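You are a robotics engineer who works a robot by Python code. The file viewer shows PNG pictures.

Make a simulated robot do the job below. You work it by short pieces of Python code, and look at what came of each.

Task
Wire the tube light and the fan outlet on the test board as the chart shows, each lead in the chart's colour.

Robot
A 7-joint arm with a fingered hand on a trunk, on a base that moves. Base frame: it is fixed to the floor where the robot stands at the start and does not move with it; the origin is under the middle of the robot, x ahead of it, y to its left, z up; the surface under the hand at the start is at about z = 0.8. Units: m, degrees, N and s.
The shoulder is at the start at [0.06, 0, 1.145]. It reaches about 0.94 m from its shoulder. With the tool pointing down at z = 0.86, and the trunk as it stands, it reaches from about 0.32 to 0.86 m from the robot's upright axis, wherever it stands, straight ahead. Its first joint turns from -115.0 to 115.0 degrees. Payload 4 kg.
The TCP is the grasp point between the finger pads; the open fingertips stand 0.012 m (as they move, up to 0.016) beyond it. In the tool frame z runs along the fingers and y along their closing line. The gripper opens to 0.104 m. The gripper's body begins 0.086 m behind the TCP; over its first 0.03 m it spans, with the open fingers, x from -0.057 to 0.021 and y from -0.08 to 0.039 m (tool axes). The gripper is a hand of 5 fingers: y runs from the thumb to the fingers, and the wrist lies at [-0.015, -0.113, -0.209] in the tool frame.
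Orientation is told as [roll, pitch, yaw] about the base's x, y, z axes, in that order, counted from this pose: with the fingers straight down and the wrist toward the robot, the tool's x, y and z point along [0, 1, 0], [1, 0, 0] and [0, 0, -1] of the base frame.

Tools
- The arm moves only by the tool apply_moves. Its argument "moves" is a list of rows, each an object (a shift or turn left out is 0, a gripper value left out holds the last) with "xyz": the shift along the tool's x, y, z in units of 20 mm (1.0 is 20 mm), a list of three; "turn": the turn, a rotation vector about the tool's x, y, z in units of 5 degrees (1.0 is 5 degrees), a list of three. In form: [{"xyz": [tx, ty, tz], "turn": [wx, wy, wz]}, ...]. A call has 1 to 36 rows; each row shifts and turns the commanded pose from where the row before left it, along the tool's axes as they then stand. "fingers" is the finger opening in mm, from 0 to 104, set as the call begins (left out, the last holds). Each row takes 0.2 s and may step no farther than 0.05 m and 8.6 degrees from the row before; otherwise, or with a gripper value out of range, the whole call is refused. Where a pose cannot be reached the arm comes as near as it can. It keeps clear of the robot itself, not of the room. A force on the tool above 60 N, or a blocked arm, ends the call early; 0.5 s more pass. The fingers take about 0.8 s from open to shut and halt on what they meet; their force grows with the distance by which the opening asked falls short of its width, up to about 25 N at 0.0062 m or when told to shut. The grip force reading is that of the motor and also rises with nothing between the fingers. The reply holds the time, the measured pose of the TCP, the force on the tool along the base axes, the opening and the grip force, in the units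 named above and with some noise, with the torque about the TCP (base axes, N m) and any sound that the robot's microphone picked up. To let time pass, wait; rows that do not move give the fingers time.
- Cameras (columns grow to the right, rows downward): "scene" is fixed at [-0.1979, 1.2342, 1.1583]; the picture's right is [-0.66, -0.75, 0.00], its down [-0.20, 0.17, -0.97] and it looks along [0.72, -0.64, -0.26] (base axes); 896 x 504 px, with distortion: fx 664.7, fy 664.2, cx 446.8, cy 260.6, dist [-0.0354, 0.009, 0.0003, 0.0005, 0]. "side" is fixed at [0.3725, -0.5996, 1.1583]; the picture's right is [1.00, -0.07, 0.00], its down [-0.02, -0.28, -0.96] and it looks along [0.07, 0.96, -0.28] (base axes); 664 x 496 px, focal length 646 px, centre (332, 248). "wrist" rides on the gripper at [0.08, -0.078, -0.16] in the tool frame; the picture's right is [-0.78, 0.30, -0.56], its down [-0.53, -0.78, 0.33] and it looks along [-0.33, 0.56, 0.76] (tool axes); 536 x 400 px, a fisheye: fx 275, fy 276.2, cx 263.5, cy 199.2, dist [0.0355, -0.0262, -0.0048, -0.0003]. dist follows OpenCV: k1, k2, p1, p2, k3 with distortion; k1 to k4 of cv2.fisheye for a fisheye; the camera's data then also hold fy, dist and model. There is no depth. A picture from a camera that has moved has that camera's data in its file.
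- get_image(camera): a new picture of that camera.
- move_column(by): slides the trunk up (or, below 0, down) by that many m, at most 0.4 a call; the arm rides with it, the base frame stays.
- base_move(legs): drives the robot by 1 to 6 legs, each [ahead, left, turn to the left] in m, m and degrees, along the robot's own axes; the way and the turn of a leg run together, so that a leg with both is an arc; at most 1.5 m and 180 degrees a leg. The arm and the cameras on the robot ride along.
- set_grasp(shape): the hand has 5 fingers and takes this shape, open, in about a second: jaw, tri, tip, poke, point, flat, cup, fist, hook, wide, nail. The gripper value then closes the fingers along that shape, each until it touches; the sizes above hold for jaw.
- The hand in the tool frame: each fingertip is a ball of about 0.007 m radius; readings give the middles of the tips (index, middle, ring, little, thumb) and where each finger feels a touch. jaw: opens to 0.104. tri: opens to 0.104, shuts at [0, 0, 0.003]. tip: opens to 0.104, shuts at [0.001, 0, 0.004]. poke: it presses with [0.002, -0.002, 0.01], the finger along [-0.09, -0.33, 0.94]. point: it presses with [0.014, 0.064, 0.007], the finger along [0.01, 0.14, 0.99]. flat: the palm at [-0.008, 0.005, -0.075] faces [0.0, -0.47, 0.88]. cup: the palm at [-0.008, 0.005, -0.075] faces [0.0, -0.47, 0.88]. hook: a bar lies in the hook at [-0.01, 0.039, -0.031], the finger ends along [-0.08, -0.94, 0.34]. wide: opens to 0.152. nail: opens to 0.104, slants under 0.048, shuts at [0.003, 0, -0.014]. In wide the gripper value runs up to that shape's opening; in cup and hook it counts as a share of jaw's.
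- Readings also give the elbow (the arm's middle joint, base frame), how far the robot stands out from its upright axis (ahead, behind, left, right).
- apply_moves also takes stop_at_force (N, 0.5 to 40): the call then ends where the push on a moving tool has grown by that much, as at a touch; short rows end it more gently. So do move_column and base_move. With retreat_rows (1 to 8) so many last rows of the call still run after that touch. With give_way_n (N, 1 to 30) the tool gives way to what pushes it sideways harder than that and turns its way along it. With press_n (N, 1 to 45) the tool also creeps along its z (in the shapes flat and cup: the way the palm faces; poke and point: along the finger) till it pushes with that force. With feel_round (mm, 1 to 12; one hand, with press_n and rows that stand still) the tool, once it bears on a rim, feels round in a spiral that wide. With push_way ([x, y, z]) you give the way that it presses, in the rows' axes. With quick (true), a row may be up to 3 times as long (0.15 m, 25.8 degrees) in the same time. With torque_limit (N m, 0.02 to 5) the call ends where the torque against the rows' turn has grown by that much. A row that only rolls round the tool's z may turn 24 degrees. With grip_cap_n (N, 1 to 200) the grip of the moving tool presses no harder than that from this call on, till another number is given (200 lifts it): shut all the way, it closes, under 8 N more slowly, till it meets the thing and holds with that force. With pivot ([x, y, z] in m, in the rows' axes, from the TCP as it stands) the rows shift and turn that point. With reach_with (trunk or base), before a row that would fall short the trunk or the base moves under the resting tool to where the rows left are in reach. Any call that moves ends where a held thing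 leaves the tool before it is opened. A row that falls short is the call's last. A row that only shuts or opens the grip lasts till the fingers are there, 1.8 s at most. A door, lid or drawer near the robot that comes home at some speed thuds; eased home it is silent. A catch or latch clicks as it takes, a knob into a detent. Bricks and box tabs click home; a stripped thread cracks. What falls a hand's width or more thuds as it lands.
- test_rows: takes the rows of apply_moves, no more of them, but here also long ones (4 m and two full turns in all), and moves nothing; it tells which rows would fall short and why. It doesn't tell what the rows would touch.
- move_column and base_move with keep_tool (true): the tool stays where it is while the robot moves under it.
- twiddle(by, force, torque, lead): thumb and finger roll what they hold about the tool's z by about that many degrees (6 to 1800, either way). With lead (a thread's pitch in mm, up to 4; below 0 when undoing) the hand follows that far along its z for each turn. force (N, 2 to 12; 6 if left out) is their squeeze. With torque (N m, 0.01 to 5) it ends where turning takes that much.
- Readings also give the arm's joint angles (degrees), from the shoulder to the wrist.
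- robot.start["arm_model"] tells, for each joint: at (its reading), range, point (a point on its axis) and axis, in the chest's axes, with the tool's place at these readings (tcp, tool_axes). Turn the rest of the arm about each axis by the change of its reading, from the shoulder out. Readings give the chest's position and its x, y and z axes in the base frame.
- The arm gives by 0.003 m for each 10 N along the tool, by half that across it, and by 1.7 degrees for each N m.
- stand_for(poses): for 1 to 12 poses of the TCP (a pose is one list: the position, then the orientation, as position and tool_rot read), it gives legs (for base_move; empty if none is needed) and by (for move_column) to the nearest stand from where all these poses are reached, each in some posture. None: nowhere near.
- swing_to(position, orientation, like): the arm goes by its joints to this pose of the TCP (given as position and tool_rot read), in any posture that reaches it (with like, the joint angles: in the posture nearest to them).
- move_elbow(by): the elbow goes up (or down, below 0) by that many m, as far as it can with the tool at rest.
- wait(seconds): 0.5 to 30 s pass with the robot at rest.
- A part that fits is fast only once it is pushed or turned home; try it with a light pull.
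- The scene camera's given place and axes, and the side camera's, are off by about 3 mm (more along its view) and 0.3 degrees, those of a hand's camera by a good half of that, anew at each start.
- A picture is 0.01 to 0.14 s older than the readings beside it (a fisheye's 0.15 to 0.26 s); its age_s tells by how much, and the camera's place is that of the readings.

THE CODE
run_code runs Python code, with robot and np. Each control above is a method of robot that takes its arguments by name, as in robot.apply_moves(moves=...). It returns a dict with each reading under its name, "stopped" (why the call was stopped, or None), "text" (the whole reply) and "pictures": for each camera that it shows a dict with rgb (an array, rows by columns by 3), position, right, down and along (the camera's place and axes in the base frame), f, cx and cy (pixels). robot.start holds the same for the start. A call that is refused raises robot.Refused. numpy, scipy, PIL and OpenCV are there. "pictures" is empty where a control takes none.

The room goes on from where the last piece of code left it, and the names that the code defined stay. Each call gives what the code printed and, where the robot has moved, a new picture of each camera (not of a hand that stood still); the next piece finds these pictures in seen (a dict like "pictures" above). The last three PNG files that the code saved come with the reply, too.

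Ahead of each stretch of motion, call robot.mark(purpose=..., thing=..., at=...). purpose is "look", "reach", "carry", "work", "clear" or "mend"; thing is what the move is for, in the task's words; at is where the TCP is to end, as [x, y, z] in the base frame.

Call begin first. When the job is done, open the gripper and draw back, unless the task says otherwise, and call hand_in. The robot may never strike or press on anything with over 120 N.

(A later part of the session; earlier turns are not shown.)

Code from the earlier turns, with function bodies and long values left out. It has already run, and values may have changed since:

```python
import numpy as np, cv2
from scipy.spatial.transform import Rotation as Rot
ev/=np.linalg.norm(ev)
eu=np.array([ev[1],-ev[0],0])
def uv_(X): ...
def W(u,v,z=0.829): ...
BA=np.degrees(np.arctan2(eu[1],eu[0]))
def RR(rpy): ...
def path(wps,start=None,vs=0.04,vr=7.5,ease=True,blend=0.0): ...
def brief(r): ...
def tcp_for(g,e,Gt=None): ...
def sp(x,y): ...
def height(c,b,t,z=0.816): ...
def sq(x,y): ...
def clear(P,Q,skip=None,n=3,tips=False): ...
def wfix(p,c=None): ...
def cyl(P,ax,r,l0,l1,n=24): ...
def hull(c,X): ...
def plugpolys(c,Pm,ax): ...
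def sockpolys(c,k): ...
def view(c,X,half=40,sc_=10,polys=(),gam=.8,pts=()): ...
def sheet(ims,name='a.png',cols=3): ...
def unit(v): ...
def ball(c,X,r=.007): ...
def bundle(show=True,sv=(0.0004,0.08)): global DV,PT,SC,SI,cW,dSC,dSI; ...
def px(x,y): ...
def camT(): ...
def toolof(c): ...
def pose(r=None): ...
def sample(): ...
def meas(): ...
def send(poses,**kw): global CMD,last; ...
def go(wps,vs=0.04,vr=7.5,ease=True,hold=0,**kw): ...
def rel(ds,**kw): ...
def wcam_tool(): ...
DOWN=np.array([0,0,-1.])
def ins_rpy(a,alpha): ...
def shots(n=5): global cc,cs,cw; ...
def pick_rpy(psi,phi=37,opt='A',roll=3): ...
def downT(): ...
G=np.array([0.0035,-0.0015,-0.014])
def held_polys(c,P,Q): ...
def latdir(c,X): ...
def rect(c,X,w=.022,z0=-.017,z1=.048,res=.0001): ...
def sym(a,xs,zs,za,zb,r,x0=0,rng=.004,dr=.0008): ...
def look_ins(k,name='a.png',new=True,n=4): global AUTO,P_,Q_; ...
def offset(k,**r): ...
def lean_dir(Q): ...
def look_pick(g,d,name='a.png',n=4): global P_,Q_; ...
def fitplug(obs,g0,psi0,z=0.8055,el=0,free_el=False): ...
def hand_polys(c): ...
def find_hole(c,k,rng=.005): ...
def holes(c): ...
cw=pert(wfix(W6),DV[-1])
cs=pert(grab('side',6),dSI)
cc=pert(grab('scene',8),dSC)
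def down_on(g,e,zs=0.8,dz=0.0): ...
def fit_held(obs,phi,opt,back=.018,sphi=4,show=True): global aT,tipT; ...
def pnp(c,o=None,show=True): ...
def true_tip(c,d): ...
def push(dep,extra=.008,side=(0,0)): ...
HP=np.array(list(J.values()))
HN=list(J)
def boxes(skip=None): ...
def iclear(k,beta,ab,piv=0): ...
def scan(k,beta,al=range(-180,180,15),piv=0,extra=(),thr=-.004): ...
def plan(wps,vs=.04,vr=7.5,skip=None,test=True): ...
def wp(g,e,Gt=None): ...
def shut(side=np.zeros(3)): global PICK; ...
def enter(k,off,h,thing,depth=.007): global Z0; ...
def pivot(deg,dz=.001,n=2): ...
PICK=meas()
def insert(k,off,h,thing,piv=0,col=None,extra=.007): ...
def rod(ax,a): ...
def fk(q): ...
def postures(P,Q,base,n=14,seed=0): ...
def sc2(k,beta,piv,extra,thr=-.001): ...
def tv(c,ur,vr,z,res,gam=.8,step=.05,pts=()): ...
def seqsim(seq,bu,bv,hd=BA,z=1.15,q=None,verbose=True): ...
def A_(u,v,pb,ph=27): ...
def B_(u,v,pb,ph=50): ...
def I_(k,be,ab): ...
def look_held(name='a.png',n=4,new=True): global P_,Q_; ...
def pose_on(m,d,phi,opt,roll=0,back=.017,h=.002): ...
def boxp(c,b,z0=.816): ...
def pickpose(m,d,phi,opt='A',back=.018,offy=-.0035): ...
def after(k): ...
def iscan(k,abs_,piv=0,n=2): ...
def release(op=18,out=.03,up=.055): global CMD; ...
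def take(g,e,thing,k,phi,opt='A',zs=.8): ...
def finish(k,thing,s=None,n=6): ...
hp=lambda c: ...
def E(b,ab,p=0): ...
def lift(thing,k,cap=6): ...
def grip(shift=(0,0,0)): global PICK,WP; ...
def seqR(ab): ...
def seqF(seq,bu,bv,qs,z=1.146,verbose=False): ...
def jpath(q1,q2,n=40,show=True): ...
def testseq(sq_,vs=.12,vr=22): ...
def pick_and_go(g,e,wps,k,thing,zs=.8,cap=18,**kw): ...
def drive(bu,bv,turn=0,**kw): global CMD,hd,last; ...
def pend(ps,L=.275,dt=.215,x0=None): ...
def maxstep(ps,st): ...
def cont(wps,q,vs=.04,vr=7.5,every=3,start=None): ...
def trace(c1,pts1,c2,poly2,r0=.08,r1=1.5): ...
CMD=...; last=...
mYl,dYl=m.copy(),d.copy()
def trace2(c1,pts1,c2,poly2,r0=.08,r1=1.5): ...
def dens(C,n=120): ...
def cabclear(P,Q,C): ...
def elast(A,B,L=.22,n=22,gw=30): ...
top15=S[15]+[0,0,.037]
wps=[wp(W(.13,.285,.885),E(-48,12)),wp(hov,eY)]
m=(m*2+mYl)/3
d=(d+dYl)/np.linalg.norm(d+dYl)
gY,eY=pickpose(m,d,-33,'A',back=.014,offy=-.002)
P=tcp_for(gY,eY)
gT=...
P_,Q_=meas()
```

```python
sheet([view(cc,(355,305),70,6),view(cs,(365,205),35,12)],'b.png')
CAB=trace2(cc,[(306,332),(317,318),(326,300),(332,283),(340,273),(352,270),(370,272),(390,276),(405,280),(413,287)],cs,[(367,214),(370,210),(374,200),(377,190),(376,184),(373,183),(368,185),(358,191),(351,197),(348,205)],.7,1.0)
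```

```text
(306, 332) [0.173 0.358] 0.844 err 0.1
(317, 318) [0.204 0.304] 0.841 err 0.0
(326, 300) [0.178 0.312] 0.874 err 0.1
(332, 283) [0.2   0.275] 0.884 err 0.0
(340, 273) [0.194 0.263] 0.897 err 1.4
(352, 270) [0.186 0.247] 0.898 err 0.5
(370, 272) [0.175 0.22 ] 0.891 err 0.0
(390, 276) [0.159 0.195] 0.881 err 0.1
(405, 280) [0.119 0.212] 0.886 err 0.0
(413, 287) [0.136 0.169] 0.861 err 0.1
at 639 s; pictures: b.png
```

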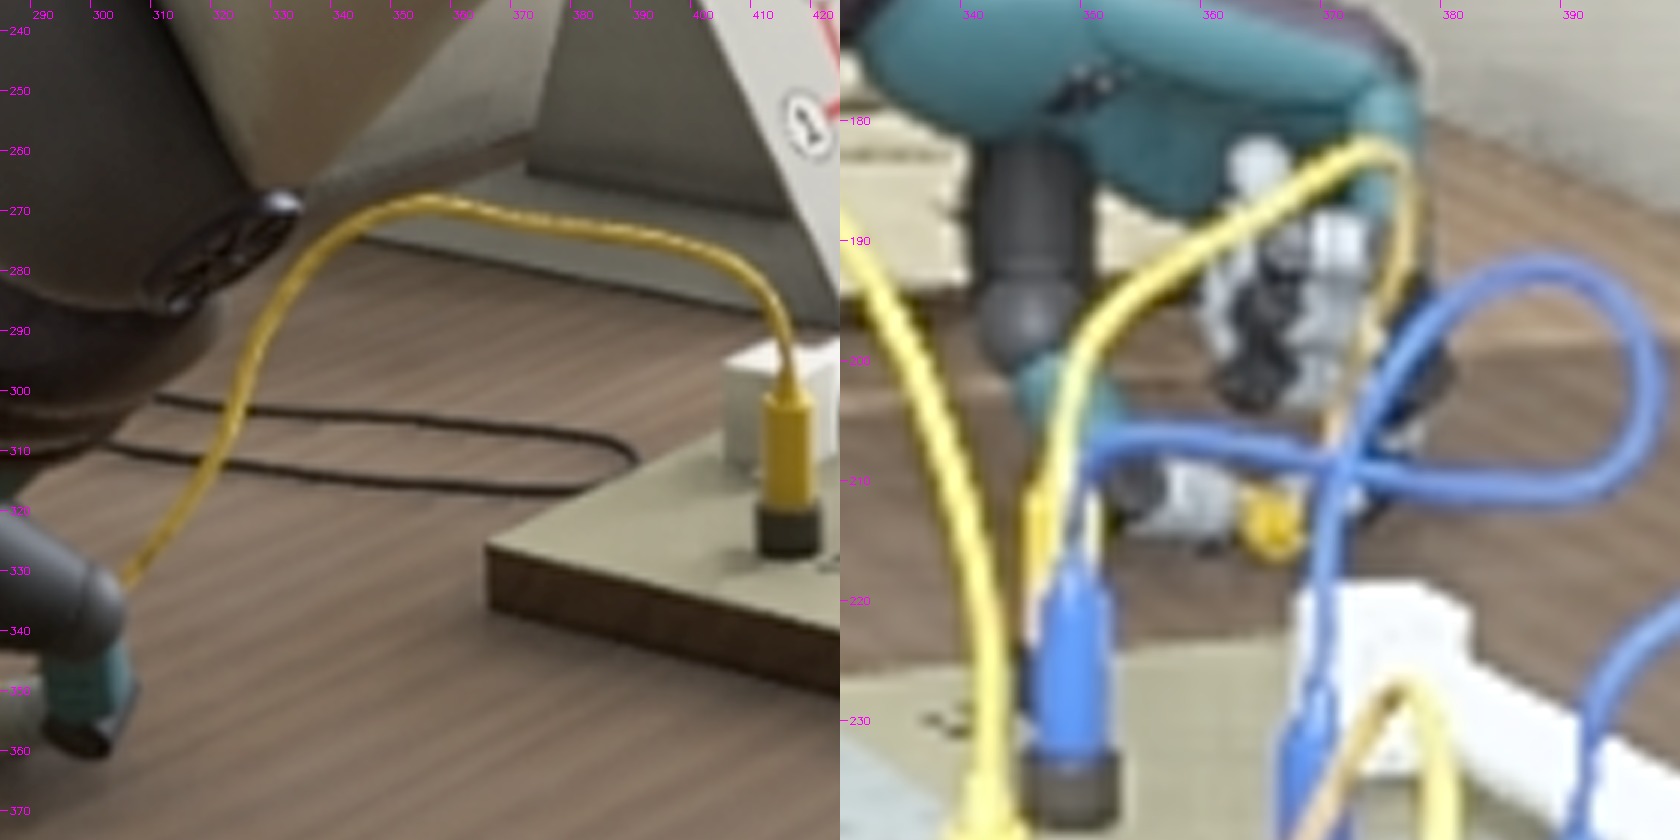

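```python
for (u,v) in [(.235,.392),(.245,.385),(.255,.375)]:
    o=[]
    for pb_ in (90,100,110):
        dd=np.cos(np.radians(pb_))*eu+np.sin(np.radians(pb_))*ev; mm=W(u,v,.8055); C=elast(top15,mm-dd*.022,L=.246)
        g,e=pickpose(mm,dd,27,'A'); P=tcp_for(g,e); Q=RR(e); cc_=cabclear(P,Q,C); o.append('%d: %.0f %s'%(pb_,cc_[0]*1000,cc_[1][:7]))
    print((u,v),'D %.3f apex %.3f'%(np.linalg.norm((C[-1]-C[0])[:2]),C[:,2].max()),' | '.join(o))
gT2=W(.243,.387,gT[2]); eT2=E(-33,13)
testseq([('c',gT2,eT2),('t',gT2+[0,0,.022],E(27,13)),('p2',gT2,E(27,13)),('up',W(.15,.3,.92),E(-10,5)),('ins',W(.017,.163,.86),E(-63.5,0))])
```

```text
(0.235, 0.392) D 0.216 apex 0.888 90: 1 midDIP | 100: 2 midDIP | 110: 2 midDIP
(0.245, 0.385) D 0.217 apex 0.888 90: 2 midDIP | 100: 2 midDIP | 110: 2 midDIP
(0.255, 0.375) D 0.217 apex 0.888 90: 2 midDIP | 100: 2 midDIP | 110: 3 midDIP
[('c', 1), ('t', 4), ('p2', 5), ('up', 7), ('ins', 10)]
every row is in reach
at 639 s; pictures: scene, wrist, side
```

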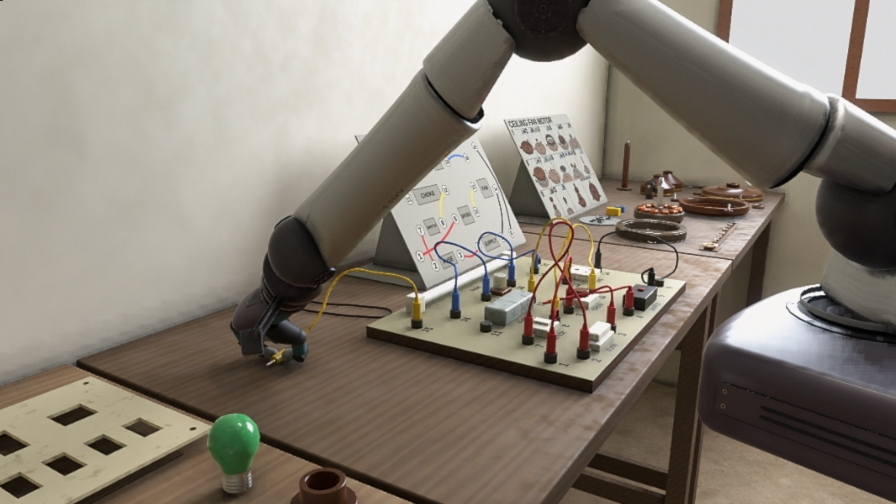

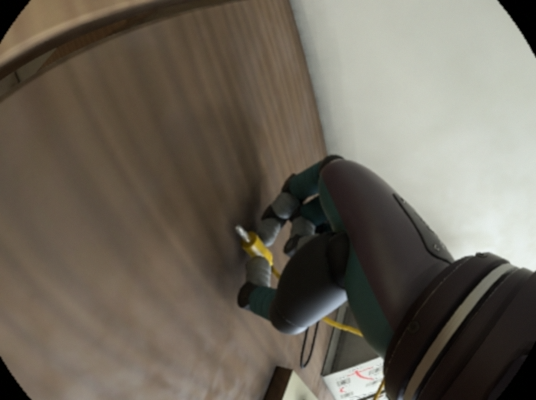

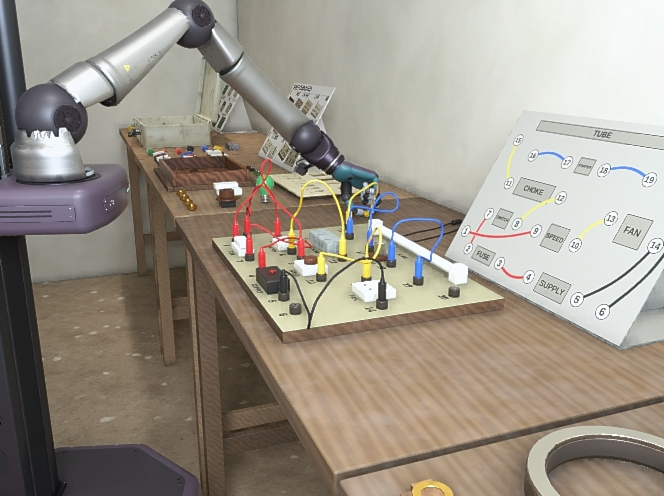

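```python
gT2=W(.24,.386,gT[2]); eT2=E(-33,13)
robot.mark(purpose='carry',thing='free plug of the yellow lead, away from the board edge',at=list(tcp_for(gT2,eT2)))
go([wp((gT+gT2)/2+[0,0,.003],E(-33,11.5)),wp(gT2,eT2)],vs=.012,vr=5)
robot.mark(purpose='reach',thing='free plug of the yellow lead, pinched at the lean needed for socket 11',at=list(tcp_for(gT2,E(27,13))))
rel([[0,0,0],[0,0,.001],[0,0,.004],[0,0,.007]],fingers=24)
shots(1); shots(3); P_,Q_=meas()
sheet([view(cw,P_+Q_@G,60,5),view(cs,(368,205),35,8.5),view(cc,(330,320),100,3)],'a.png')
```

```text
t 640.1 stop None pos [0.5828, 0.8792, 0.7973] rot [-32.9, 0.0, 29.9] F [0.3, -1.2, 4.5] T [0.05, 0.0, 0.06] gap 0.0073 gf 7.8 q [-42.7, 64.2, -11.7, 67.4, 119.2, -26.1, -129.0]
    touch: [[0.0026, 0.0019, -0.0085], -, -, -, [0.0033, -0.0099, -0.0112]]
    joints allow a turn about the tool's z of: [80.0, -20.0]
    off cmd mm [ 0.5 -0.  -0.2] deg [0.08 0.06 0.1 ]
t 643.0 stop None pos [0.5833, 0.8805, 0.8087] rot [-32.9, 0.0, 29.8] F [0.4, 0.2, 0.1] T [-0.01, 0.02, -0.03] gap 0.0238 gf 0.1 q [-42.1, 62.8, -10.6, 67.7, 119.4, -27.0, -130.3]
    joints allow a turn about the tool's z of: [80.0, -20.0]
    off cmd mm [ 0.4  0.5 -1.2] deg [ 0.03  0.06 -0.03]
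at 644 s; pictures: scene, wrist, side, a.png
```

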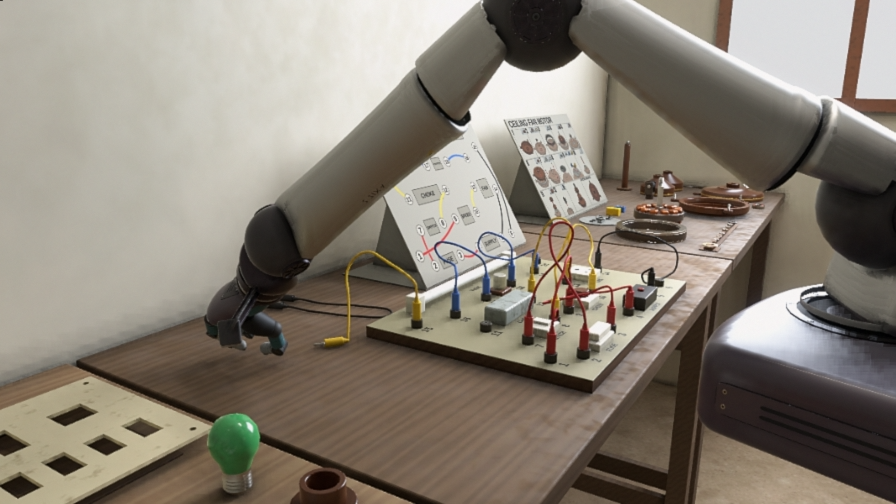

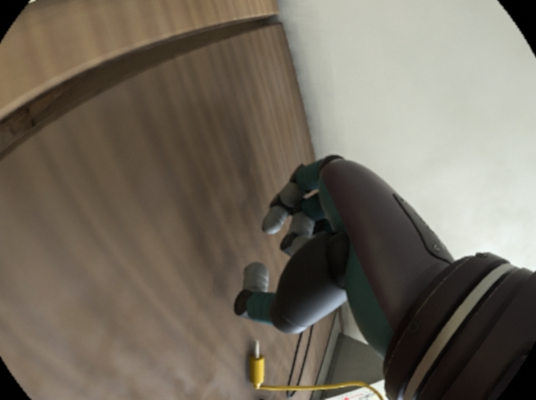

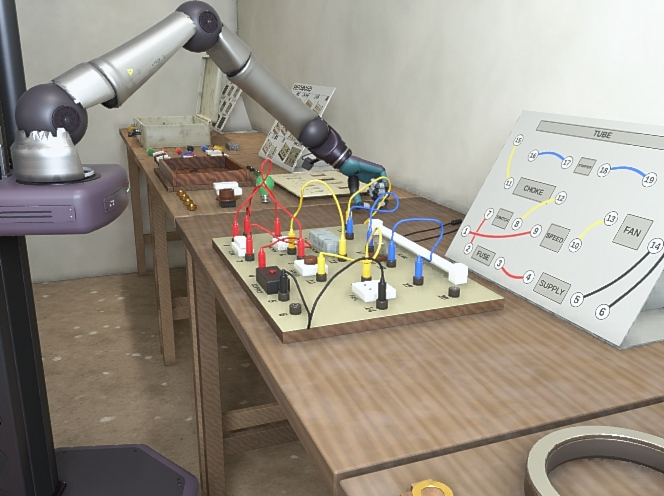

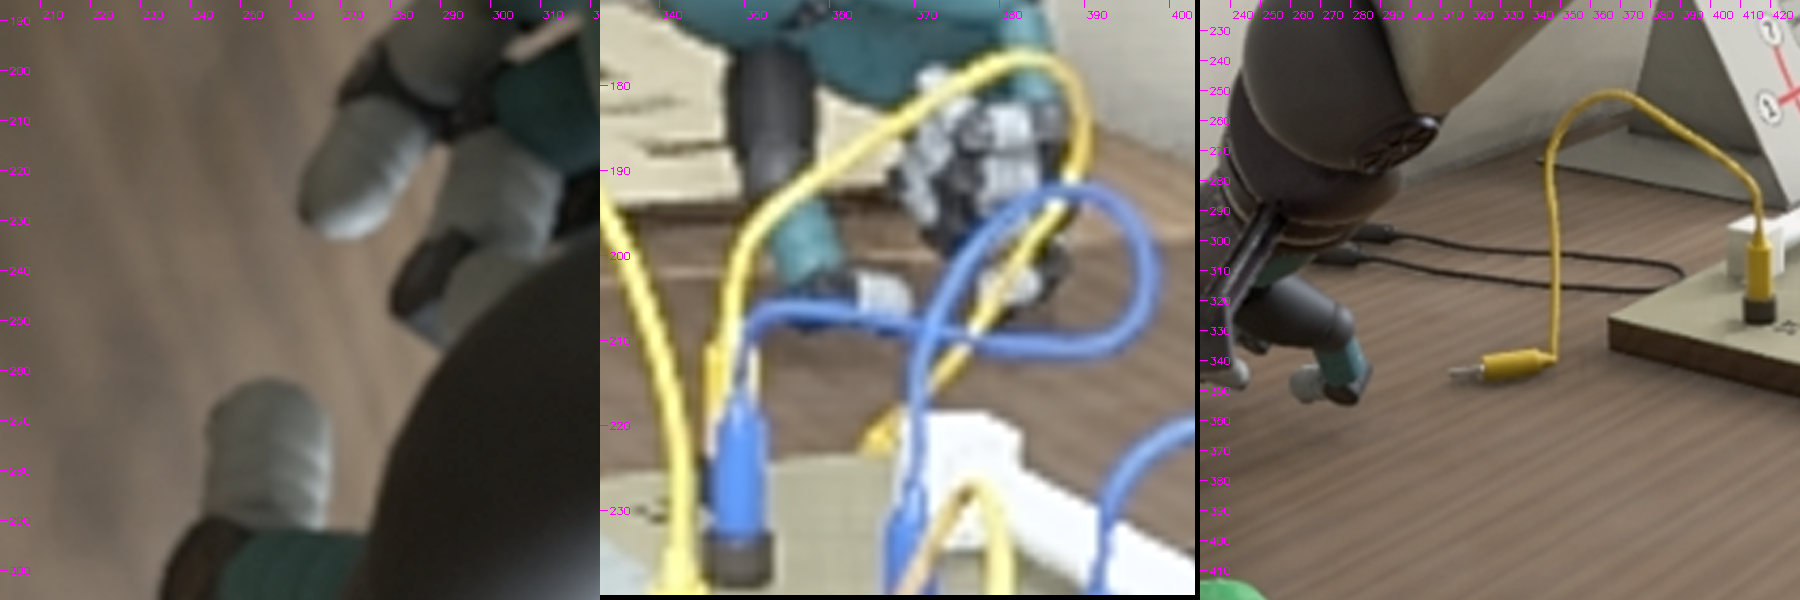

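```python
shots(4)
sheet([view(cw,(262,362),38,8),view(cc,(333,340),25,12)],'b.png')
```

```text
at 649 s; pictures: b.png
```

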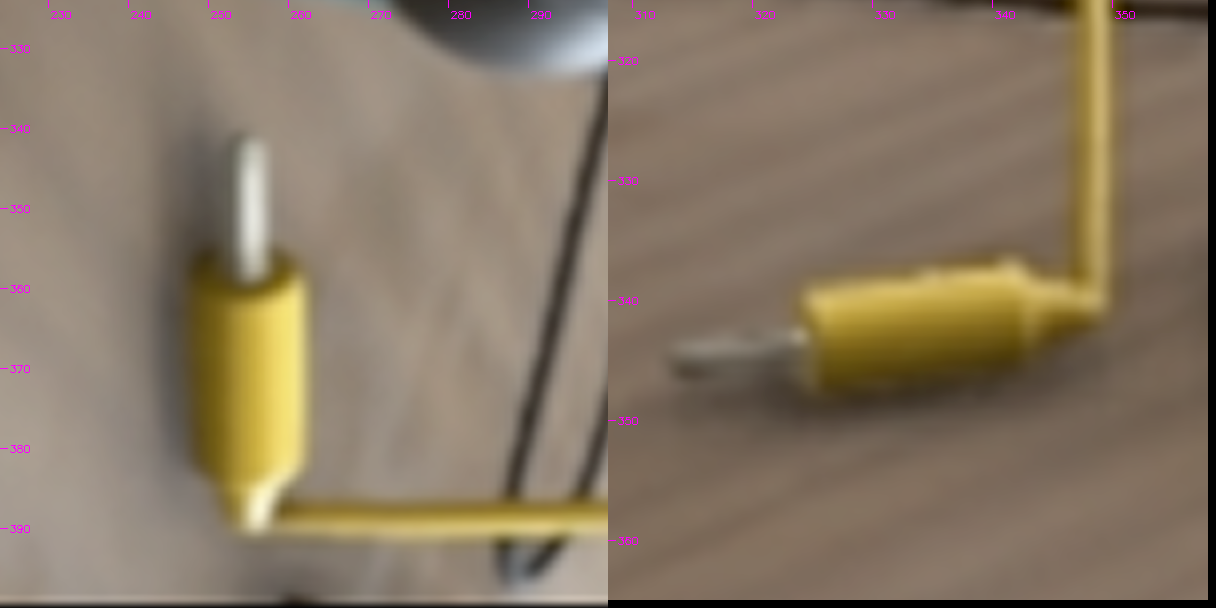

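```python
mYl,dYl,psi=fitplug([(cc,'t',(313.5,345)),(cc,'f',(324.3,343.3)),(cc,'b',(342.7,341.2)),(cw,'t',(255.5,342)),(cw,'f',(255.3,358)),(cw,'b',(255,382))],W(.185,.3,.8055),60+BA)
print('psi_b',psi-BA,'D',np.linalg.norm((mYl-dYl*.022-top15)[:2]))
sp_=[(364,222),(370,215),(378,205),(386,195),(389.5,186),(388,179),(383,176.5),(377,179),(368,185),(358,192),(351,198),(348,205)]
a=trace2(cc,[(348.5,330),(348.5,315),(348,295),(347,280),(348,266)],cs,sp_[:6],.7,1.1)
b=trace2(cc,[(355,256),(367,251),(380,255)],cs,sp_[4:9],.7,1.1)
c_=trace2(cc,[(395,266),(408,277),(415,286)],cs,sp_[8:],.7,1.1)
for dpsi in (0,15,30,45):
    dd=Rot.from_euler('z',dpsi,degrees=True).apply(dYl); g,e=pickpose(mYl,dd,27,'A'); print(dpsi,clear(tcp_for(g,e),RR(e),n=4))
```

```text
mid [0.5493 0.7831 0.8058] [0.1838 0.2938] psi 69.5 el -0.2 res [-0.3 -0.3  0.6  0.2  0.9 -0.4 -0.8 -0.7 -0.6 -0.7 -0.1 -0.4  0.7 -0.4]
psi_b 52.67720720599047 D 0.09674583567282644
(348.5, 330) [0.177 0.271] 0.818 err 0.0
(348.5, 315) [0.185 0.259] 0.835 err 0.0
(348, 295) [0.197 0.245] 0.859 err 0.1
(347, 280) [0.205 0.236] 0.878 err 0.1
(348, 266) [0.208 0.23 ] 0.897 err 0.0
(355, 256) [0.192 0.232] 0.915 err 0.0
(367, 251) [0.187 0.212] 0.918 err 0.0
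(380, 255) [0.185 0.183] 0.906 err 0.1
(395, 266) [0.141 0.206] 0.901 err 0.0
(408, 277) [0.12  0.205] 0.888 err 0.0
(415, 286) [0.108 0.204] 0.876 err 0.0
0 [(-0.009, 'litPIP', 'board'), (0.0017, 'ttip', 'table'), (0.0136, 'litMCP-palm1', 'p15'), (0.0222, 'litMCP', 'tube')]
15 [(-0.008, 'litPIP-litDIP0', 'board'), (0.0017, 'ttip', 'table'), (0.0094, 'palm', 'p15'), (0.0194, 'litMCP', 'tube')]
30 [(-0.0007, 'litDIP', 'board'), (0.0017, 'ttip', 'table'), (0.0112, 'flange', 'p15'), (0.02, 'litMCP-palm1', 'tube')]
45 [(0.0017, 'ttip', 'table'), (0.0135, 'flange', 'p15'), (0.0146, 'litDIP', 'board'), (0.0226, 'palm', 'tube')]
at 649 s; pictures: none, as the robot has not moved
```

```python
CAB=np.r_[[mYl-dYl*.022],a,[W(.198,.224,.912)],b[1:2],[W(.163,.208,.911)],c_,[top15]]
print(np.linalg.norm(np.diff(CAB,axis=0),axis=1).sum())
for phi in (27,10,0,-10,-20,-30,-40):
    g,e=pickpose(mYl,dYl,phi,'A',back=.017); P=tcp_for(g,e); Q=RR(e)
    X=P+HP[:,:3]@Q.T; D=np.linalg.norm(X[:,None]-dens(CAB)[None],axis=2).min(1)-HP[:,3]-.0015
    print(phi,[(HN[i],round(D[i]*1000)) for i in np.argsort(D)[:4]],[c for c in clear(P,Q,n=4) if c[1] not in('itip','ttip')][:1])
```

```text
0.2498851078466363
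27 [('midDIP', -5), ('idxPIP-idxMCP1', -2), ('idxPIP-idxMCP0', 3), ('idxMCP', 4)] [(-0.009, 'litPIP', 'board')]
10 [('midDIP', -1), ('ringPIP-ringDIP0', 5), ('midPIP', 6), ('ringPIP', 8)] [(0.0045, 'litPIP', 'board')]
0 [('ringPIP-ringDIP0', 1), ('midDIP', 2), ('ringPIP', 3), ('midPIP', 5)] [(0.0114, 'ringPIP', 'board')]
-10 [('ringPIP', -3), ('ringPIP-ringDIP0', -1), ('midDIP', 5), ('midPIP', 6)] [(0.0177, 'ringPIP', 'board')]
-20 [('ringPIP', -8), ('ringPIP-ringDIP0', 0), ('midPIP', 7), ('midDIP', 8)] [(0.0242, 'ringPIP', 'board')]
-30 [('ringPIP', -5), ('ringPIP-ringDIP0', 3), ('litPIP', 7), ('midPIP', 9)] [(0.0307, 'ringPIP', 'board')]
-40 [('ringPIP', 2), ('ringPIP-ringDIP0', 8), ('litPIP', 10), ('midPIP', 12)] [(0.037, 'ringPIP', 'board')]
at 649 s; pictures: none, as the robot has not moved
```

```python
for (u,v) in [(.178,.322),(.17,.325),(.19,.318)]:
    e=E(27,-35); g=W(u,v,.8085); print((u,v),clear(tcp_for(g,e),RR(e),n=3)[1:], 'D',np.linalg.norm((g-dYl*.017-top15)[:2]).round(3))
gY,eY=pickpose(mYl,dYl,-42,'A',back=.0175,offy=-.002); print(eY,uv_(gY))
hov=gY+[0,0,.016]+dYl*.012
wps=[wp(W(.225,.355,.838),E(-38,-12)),wp(hov,eY)]
ps=path(wps,start=tuple(CMD),vs=.025,vr=6.5)
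for p_ in ps: print(cabclear(*p_,CAB),clear(*p_,n=1),(p_[0]+p_[1]@[.083,-.083,-.167])[2].round(3))
plan(wps,vs=.025,vr=6.5)
g=W(.178,.322,.8085)
testseq([('h',hov,eY),('p',gY,eY),('c',g,E(-42,-35)),('t',g,E(27,-35)),('up',W(.12,.28,.92),E(-10,-15)),('ins',W(.017,.163,.86),E(-63.5,0))])
```

```text
(0.178, 0.322) [(0.0082, 'litPIP-litMCP0', 'board'), (0.0397, 'litMCP-palm1', 'p15')] D 0.121
(0.17, 0.325) [(0.011, 'litPIP-litMCP0', 'board'), (0.0397, 'litMCP-palm0', 'p15')] D 0.12
(0.19, 0.318) [(0.0048, 'litPIP-litMCP0', 'board'), (0.0407, 'palm', 'p15')] D 0.124
[-42, 0, np.float64(-20.512758797259437)] [0.1795 0.2915]
(np.float64(0.1), 'thIP') [(0.0158, 'ttip', 'table')] 0.906
(np.float64(0.0986), 'thIP') [(0.0225, 'ttip', 'table')] 0.91
(np.float64(0.0959), 'thIP') [(0.0274, 'ttip', 'table')] 0.911
(np.float64(0.0916), 'thIP') [(0.0302, 'ttip', 'table')] 0.911
(np.float64(0.0847), 'ttip') [(0.0307, 'ttip', 'table')] 0.909
(np.float64(0.0734), 'litPIP') [(0.0297, 'ttip', 'table')] 0.905
(np.float64(0.0578), 'litPIP') [(0.0273, 'ttip', 'table')] 0.9
(np.float64(0.0396), 'ringPIP') [(0.0234, 'ttip', 'table')] 0.894
(np.float64(0.0246), 'ringPIP') [(0.0195, 'ttip', 'table')] 0.888
(np.float64(0.0179), 'ringPIP') [(0.0176, 'ttip', 'table')] 0.885
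sim q [ -43.   66.  -11.   58.  128.  -50. -128.] err 0.0000 margin 36 elbow [0.2  0.79 1.2 ] wrist [0.45 0.95 1.  ]
sim q [ -41.   72.  -12.   48.  135.  -71. -122.] err 0.0000 margin 29 elbow [0.22 0.79 1.16] wrist [0.48 0.95 0.99]
sim q [ -40.   74.  -12.   47.  137.  -75. -120.] err 0.0001 margin 27 elbow [0.22 0.78 1.15] wrist [0.49 0.94 0.98]
10 rows; clearance (0.0176, 'ttip', 'table')
every row is in reach
[('h', 3), ('p', 4), ('c', 5), ('t', 9), ('up', 11), ('ins', 14)]
every row is in reach
at 650 s; pictures: scene, wrist, side
```

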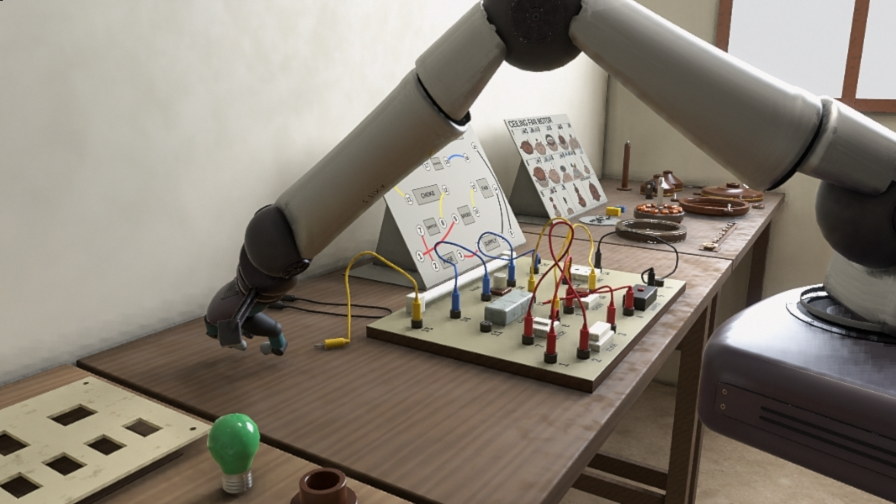

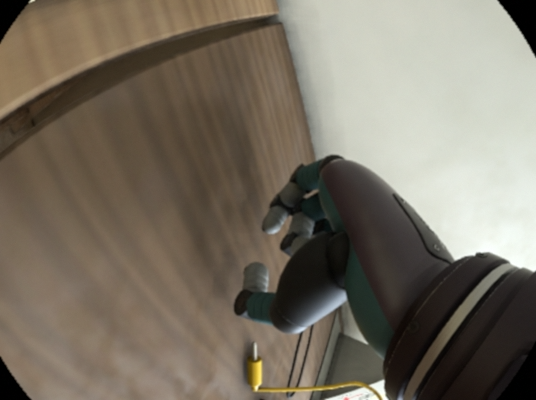

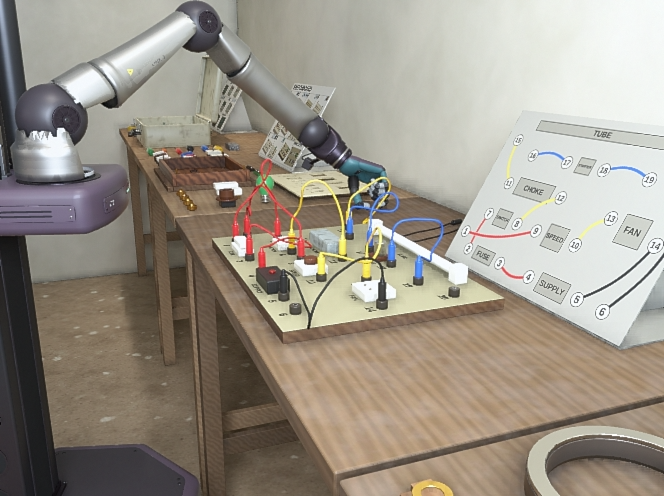

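```python
robot.mark(purpose='mend',thing='free plug of the yellow lead, drawn back by its cable',at=list(tcp_for(gY,eY)))
go(wps,vs=.025,vr=6.5,fingers=24)
shots(1); look_pick(mYl,dYl,'b.png',n=2)
```

```text
t 652.7 stop None pos [0.5456, 0.7792, 0.8166] rot [-41.9, 0.1, -20.7] F [-0.3, 0.6, -0.6] T [-0.02, 0.0, -0.03] gap 0.0238 gf 0.1 q [-40.7, 73.0, -12.6, 47.9, 137.6, -74.6, -120.2]
    joints allow a turn about the tool's z of: [30.0, -50.0]
    off cmd mm [-1.8  0.1 -1.3] deg [ 0.13  0.06 -0.13]
at 653 s; pictures: scene, wrist, side, b.png
```

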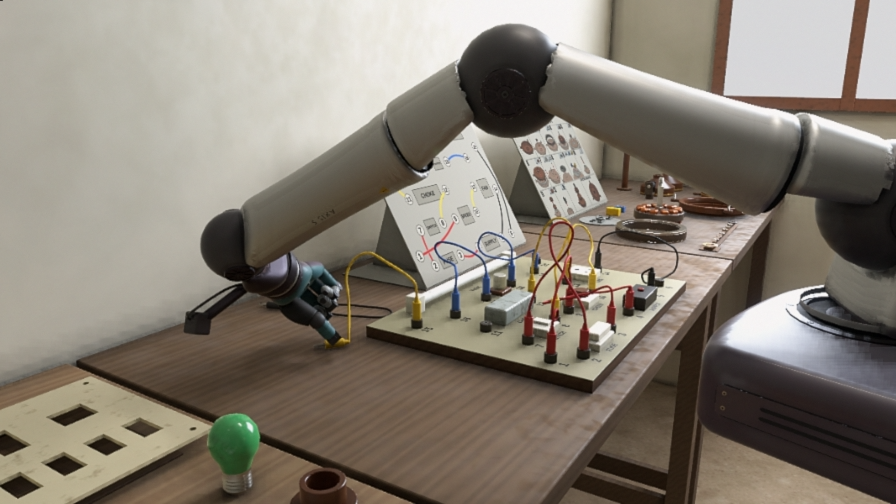

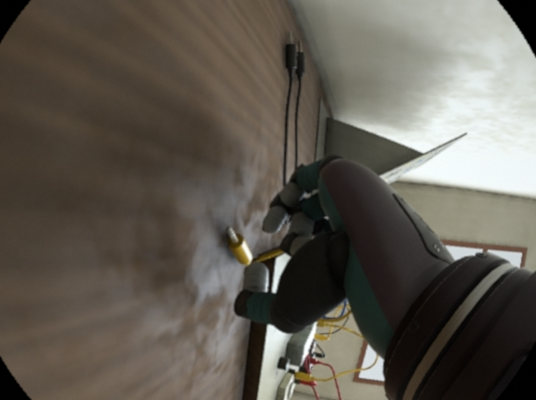

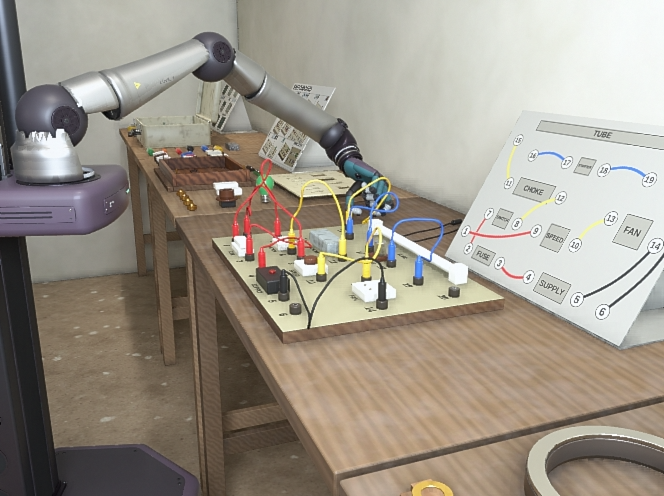

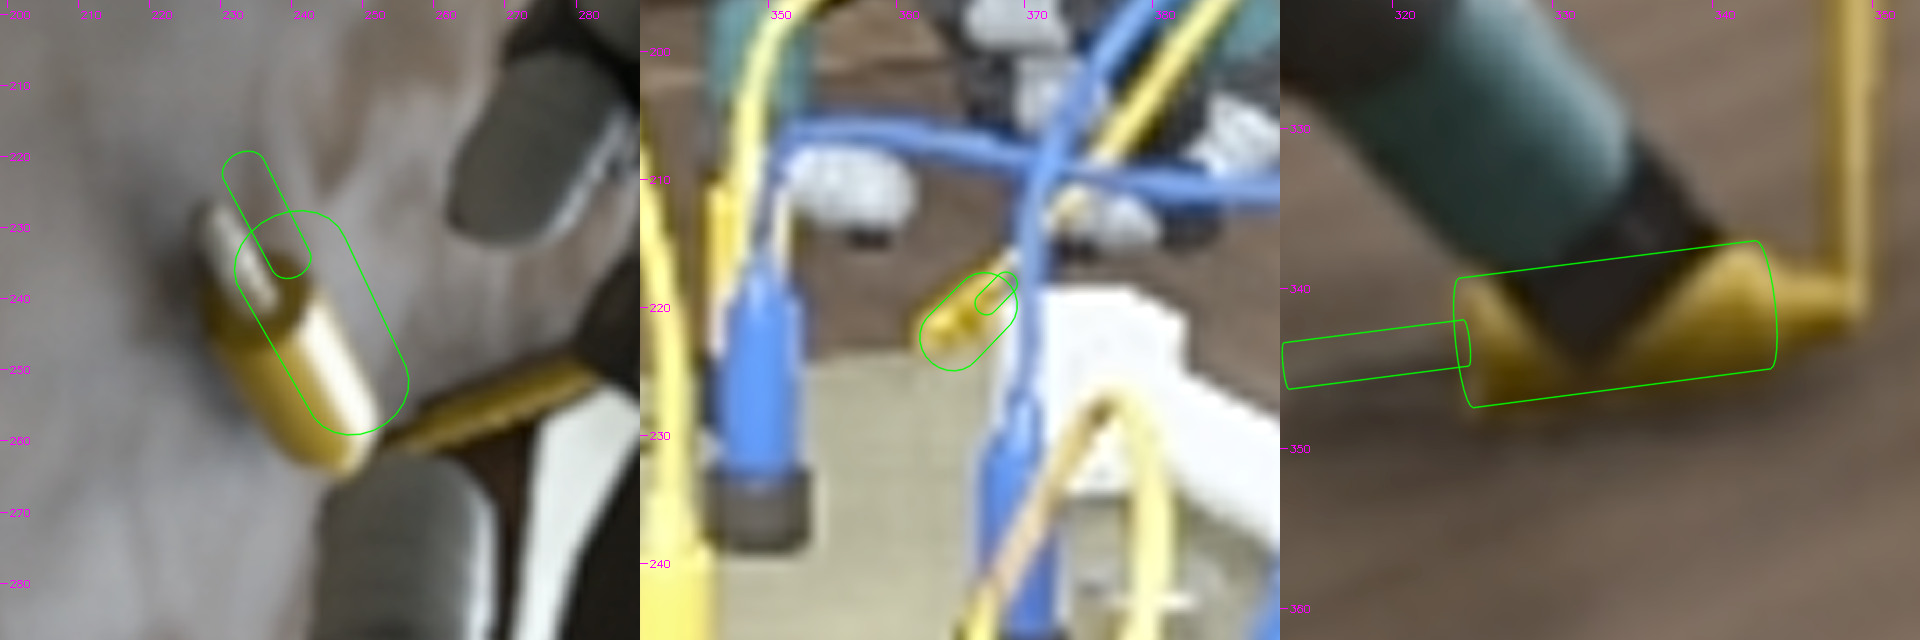

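```python
m,d,psi=fitplug([(cw,'t',(229,229)),(cw,'f',(235,240)),(cw,'b',(245,257.5)),(cc,'f',(325,344.3)),(cc,'b',(342.8,341.6))],mYl,70)
m2,d2,psi2=fitplug([(cw,'t',(229,229)),(cw,'f',(235,240)),(cw,'b',(245,257.5))],mYl,70,z=.8035)
print(Q_.T@(m-P_),Q_.T@(m2-P_))
```

```text
mid [0.545  0.7858 0.8056] [0.1804 0.2977] psi 71.4 el -0.0 res [-0.1 -0.3  1.3  0.6  1.7 -0.4 -0.9  1.6  0.6  1.6  0.2 -0. ]
mid [0.5449 0.7828 0.8035] [0.1795 0.2948] psi 70.1 el -0.1 res [-0.6 -0.5  0.4  0.6  0.4 -0.  -0.1 -0.2]
[ 0.0111 -0.0028  0.0033] [ 0.0103 -0.0018  0.0068]
at 653 s; pictures: none, as the robot has not moved
```

```python
mm=(m+2*m2)/3; mm[2]=.8055; mm=mm-d*((mm-mYl)@d-.0003)
gY,eY=pickpose(mm,d,-42,'A',back=.0175,offy=-.0025); print(uv_(gY),eY)
go([wp(gY+[0,0,.008]+d*.004,eY),wp(gY+[0,0,-.0005],eY)],vs=.009,vr=6)
if np.linalg.norm(last['wrist_force'])<3.5:
    grip()
    if last['finger_gap']>.004:
        g0_=PICK[0]+PICK[1]@G; gT=W(.170,.328,g0_[2]+.0007); eT=E(-42,-35)
        robot.mark(purpose='carry',thing='free plug of the yellow lead, away from the board corner',at=list(tcp_for(gT,eT)))
        go([wp((g0_+gT)/2+[0,0,.004],eT),wp(gT,eT)],vs=.011,vr=6)
shots(1); shots(2); P_,Q_=meas()
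sheet([view(cw,P_+Q_@G,60,5),view(cs,P_+Q_@G,40,7.5),view(cc,P_+Q_@G,50,6)],'a.png')
```

```text
[0.1757 0.2944] [-42, 0, np.float64(-18.60307089529519)]
t 653.8 stop None pos [0.5399, 0.7689, 0.8005] rot [-42.1, 0.2, -18.7] F [0.1, -0.5, 0.5] T [0.0, 0.02, 0.02] gap 0.0238 gf 0.0 q [-41.0, 71.9, -12.7, 53.3, 136.0, -70.2, -118.2]
    joints allow a turn about the tool's z of: [40.0, -50.0]
    off cmd mm [ 0.9 -0.6  0.5] deg [-0.05  0.23 -0.07]
t 654.7 stop None pos [0.5394, 0.7689, 0.7995] rot [-42.1, 0.1, -18.7] F [-0.1, -0.6, 3.4] T [0.03, -0.04, -0.04] gap 0.0238 gf 0.1 q [-41.0, 72.2, -12.7, 53.3, 135.9, -70.1, -117.9]
    mean force: [-0.34, 0.15, 1.04]
    touch: [[0.0057, 0.0144, -0.006], -, -, -, [0.0087, -0.0154, -0.0082]]
    joints allow a turn about the tool's z of: [40.0, -50.0]
t 656.4 stop None pos [0.5391, 0.7688, 0.7985] rot [-42.1, 0.1, -18.6] F [-0.6, -0.5, 3.1] T [0.04, -0.01, -0.01] gap 0.0081 gf 5.6 q [-41.0, 72.2, -12.6, 53.2, 135.9, -70.2, -117.9]
    mean force: [0.71, -0.46, 3.66]
    touch: [[0.0031, 0.0017, -0.0087], -, -, -, [0.0007, -0.0096, -0.0092]]
    joints allow a turn about the tool's z of: [40.0, -50.0]
G at pick [0.5419 0.781  0.8067] [0.0036, 0.0078, -0.0146] [0.0026, -0.0159, -0.0144]
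t 657.8 stop None pos [0.5241, 0.7988, 0.7993] rot [-42.0, -0.3, -18.0] F [0.9, -0.6, 1.8] T [0.03, 0.0, -0.01] gap 0.0094 gf 2.6 q [-43.6, 72.5, -11.4, 52.3, 135.5, -72.6, -116.2]
    touch: [[0.0043, 0.0021, -0.0094], -, -, -, [0.0021, -0.01, -0.0107]]
    joints allow a turn about the tool's z of: [40.0, -50.0]
    off cmd mm [ 0.3 -0.8 -0.1] deg [-0.08 -0.36  0.12]
at 658 s; pictures: scene, wrist, side, a.png
```

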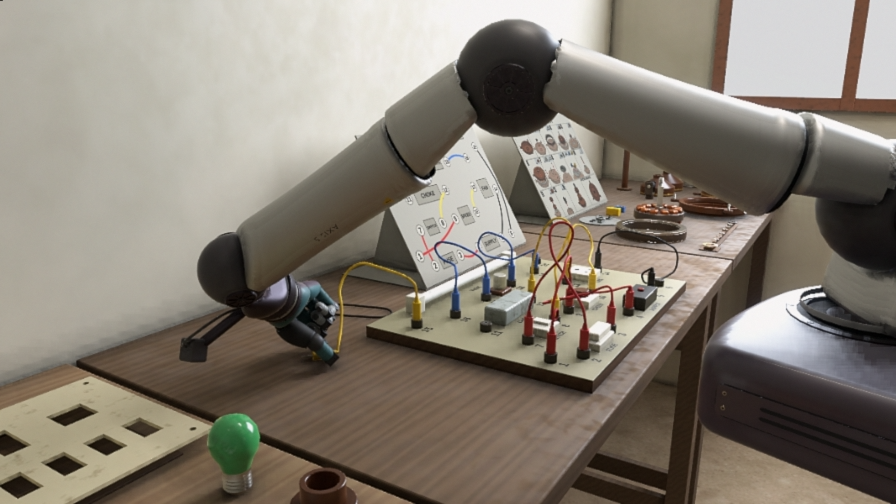

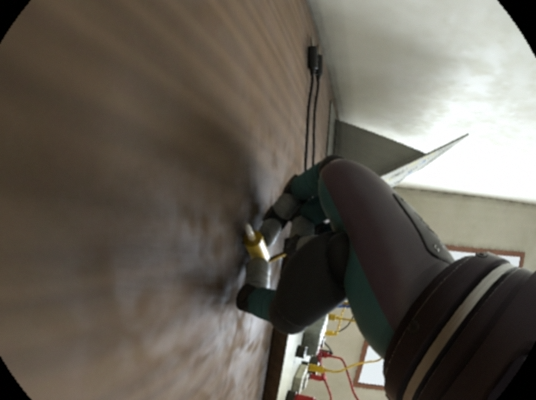

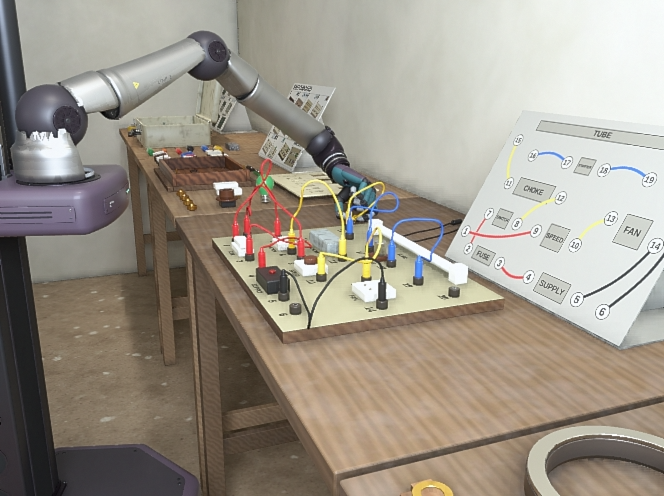

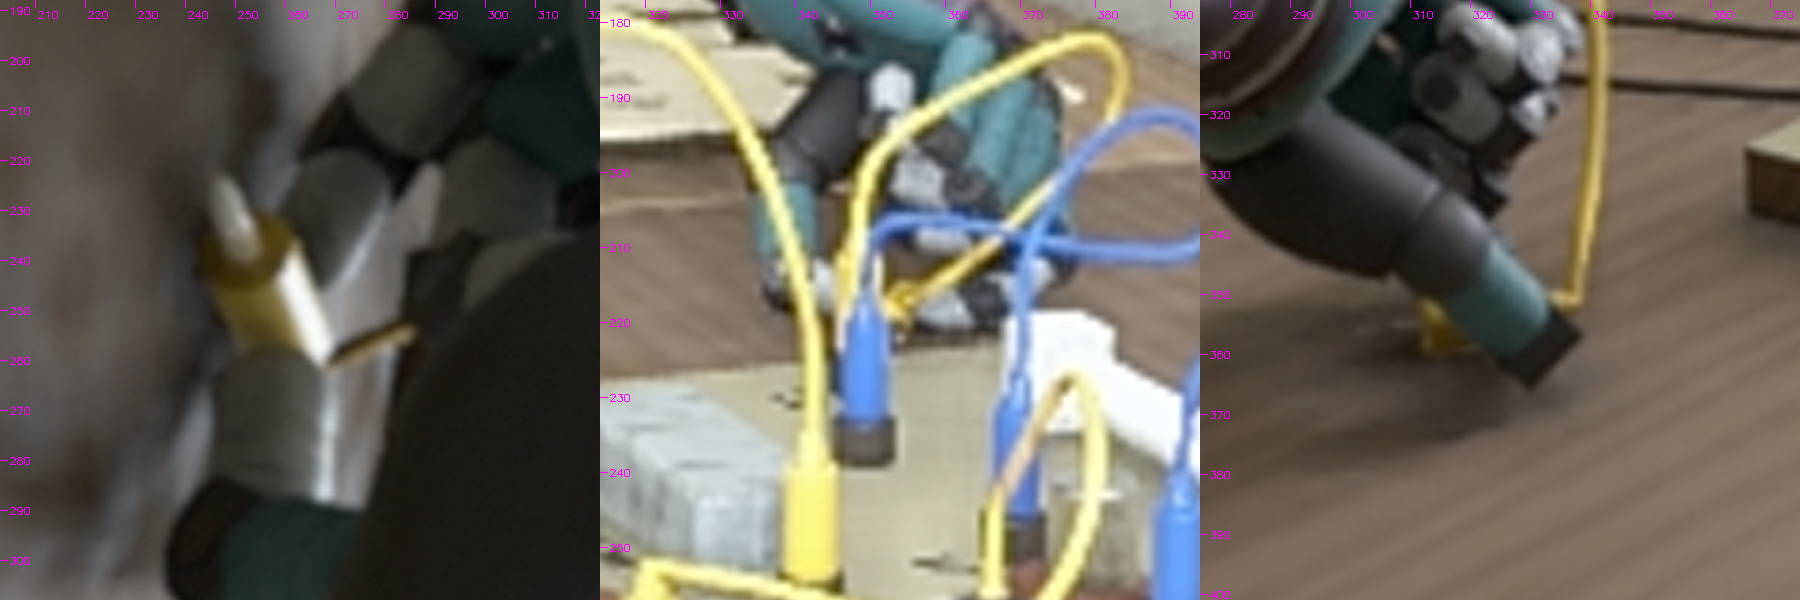

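```python
robot.mark(purpose='work',thing='free plug of the yellow lead: tilt the pinch round it',at=list(tcp_for(gT,E(27,-35))))
gP=CMD[0]+CMD[1]@G
pw=[float(x) for x in RR(E(-24,-35)).T@DOWN]
go([wp(gP,E(-5,-35))],vs=.02,vr=6,fingers=0,grip_cap_n=1.5,press_n=1.5,push_way=pw)
shots(1); shots(2); P_,Q_=meas(); print(uv_(P_+Q_@G),(P_+Q_@G)[2])
sheet([view(cw,P_+Q_@G,60,5),view(cs,P_+Q_@G,40,7.5),view(cc,P_+Q_@G,50,6)],'b.png')
```

```text
t 660.0 stop None pos [0.526, 0.8066, 0.7953] rot [-5.2, -0.1, -17.9] F [1.2, -0.1, 1.1] T [0.0, 0.0, 0.0] gap 0.0069 gf 1.2 q [-38.3, 55.1, -10.4, 81.6, 132.9, -31.9, -91.2]
    touch: [[0.0038, 0.0025, -0.0119], -, -, -, [0.0034, -0.0093, -0.0128]]
    joints allow a turn about the tool's z of: [90.0, -60.0]
[0.1697 0.328 ] 0.8080539430777175
at 660 s; pictures: scene, wrist, side, b.png
```

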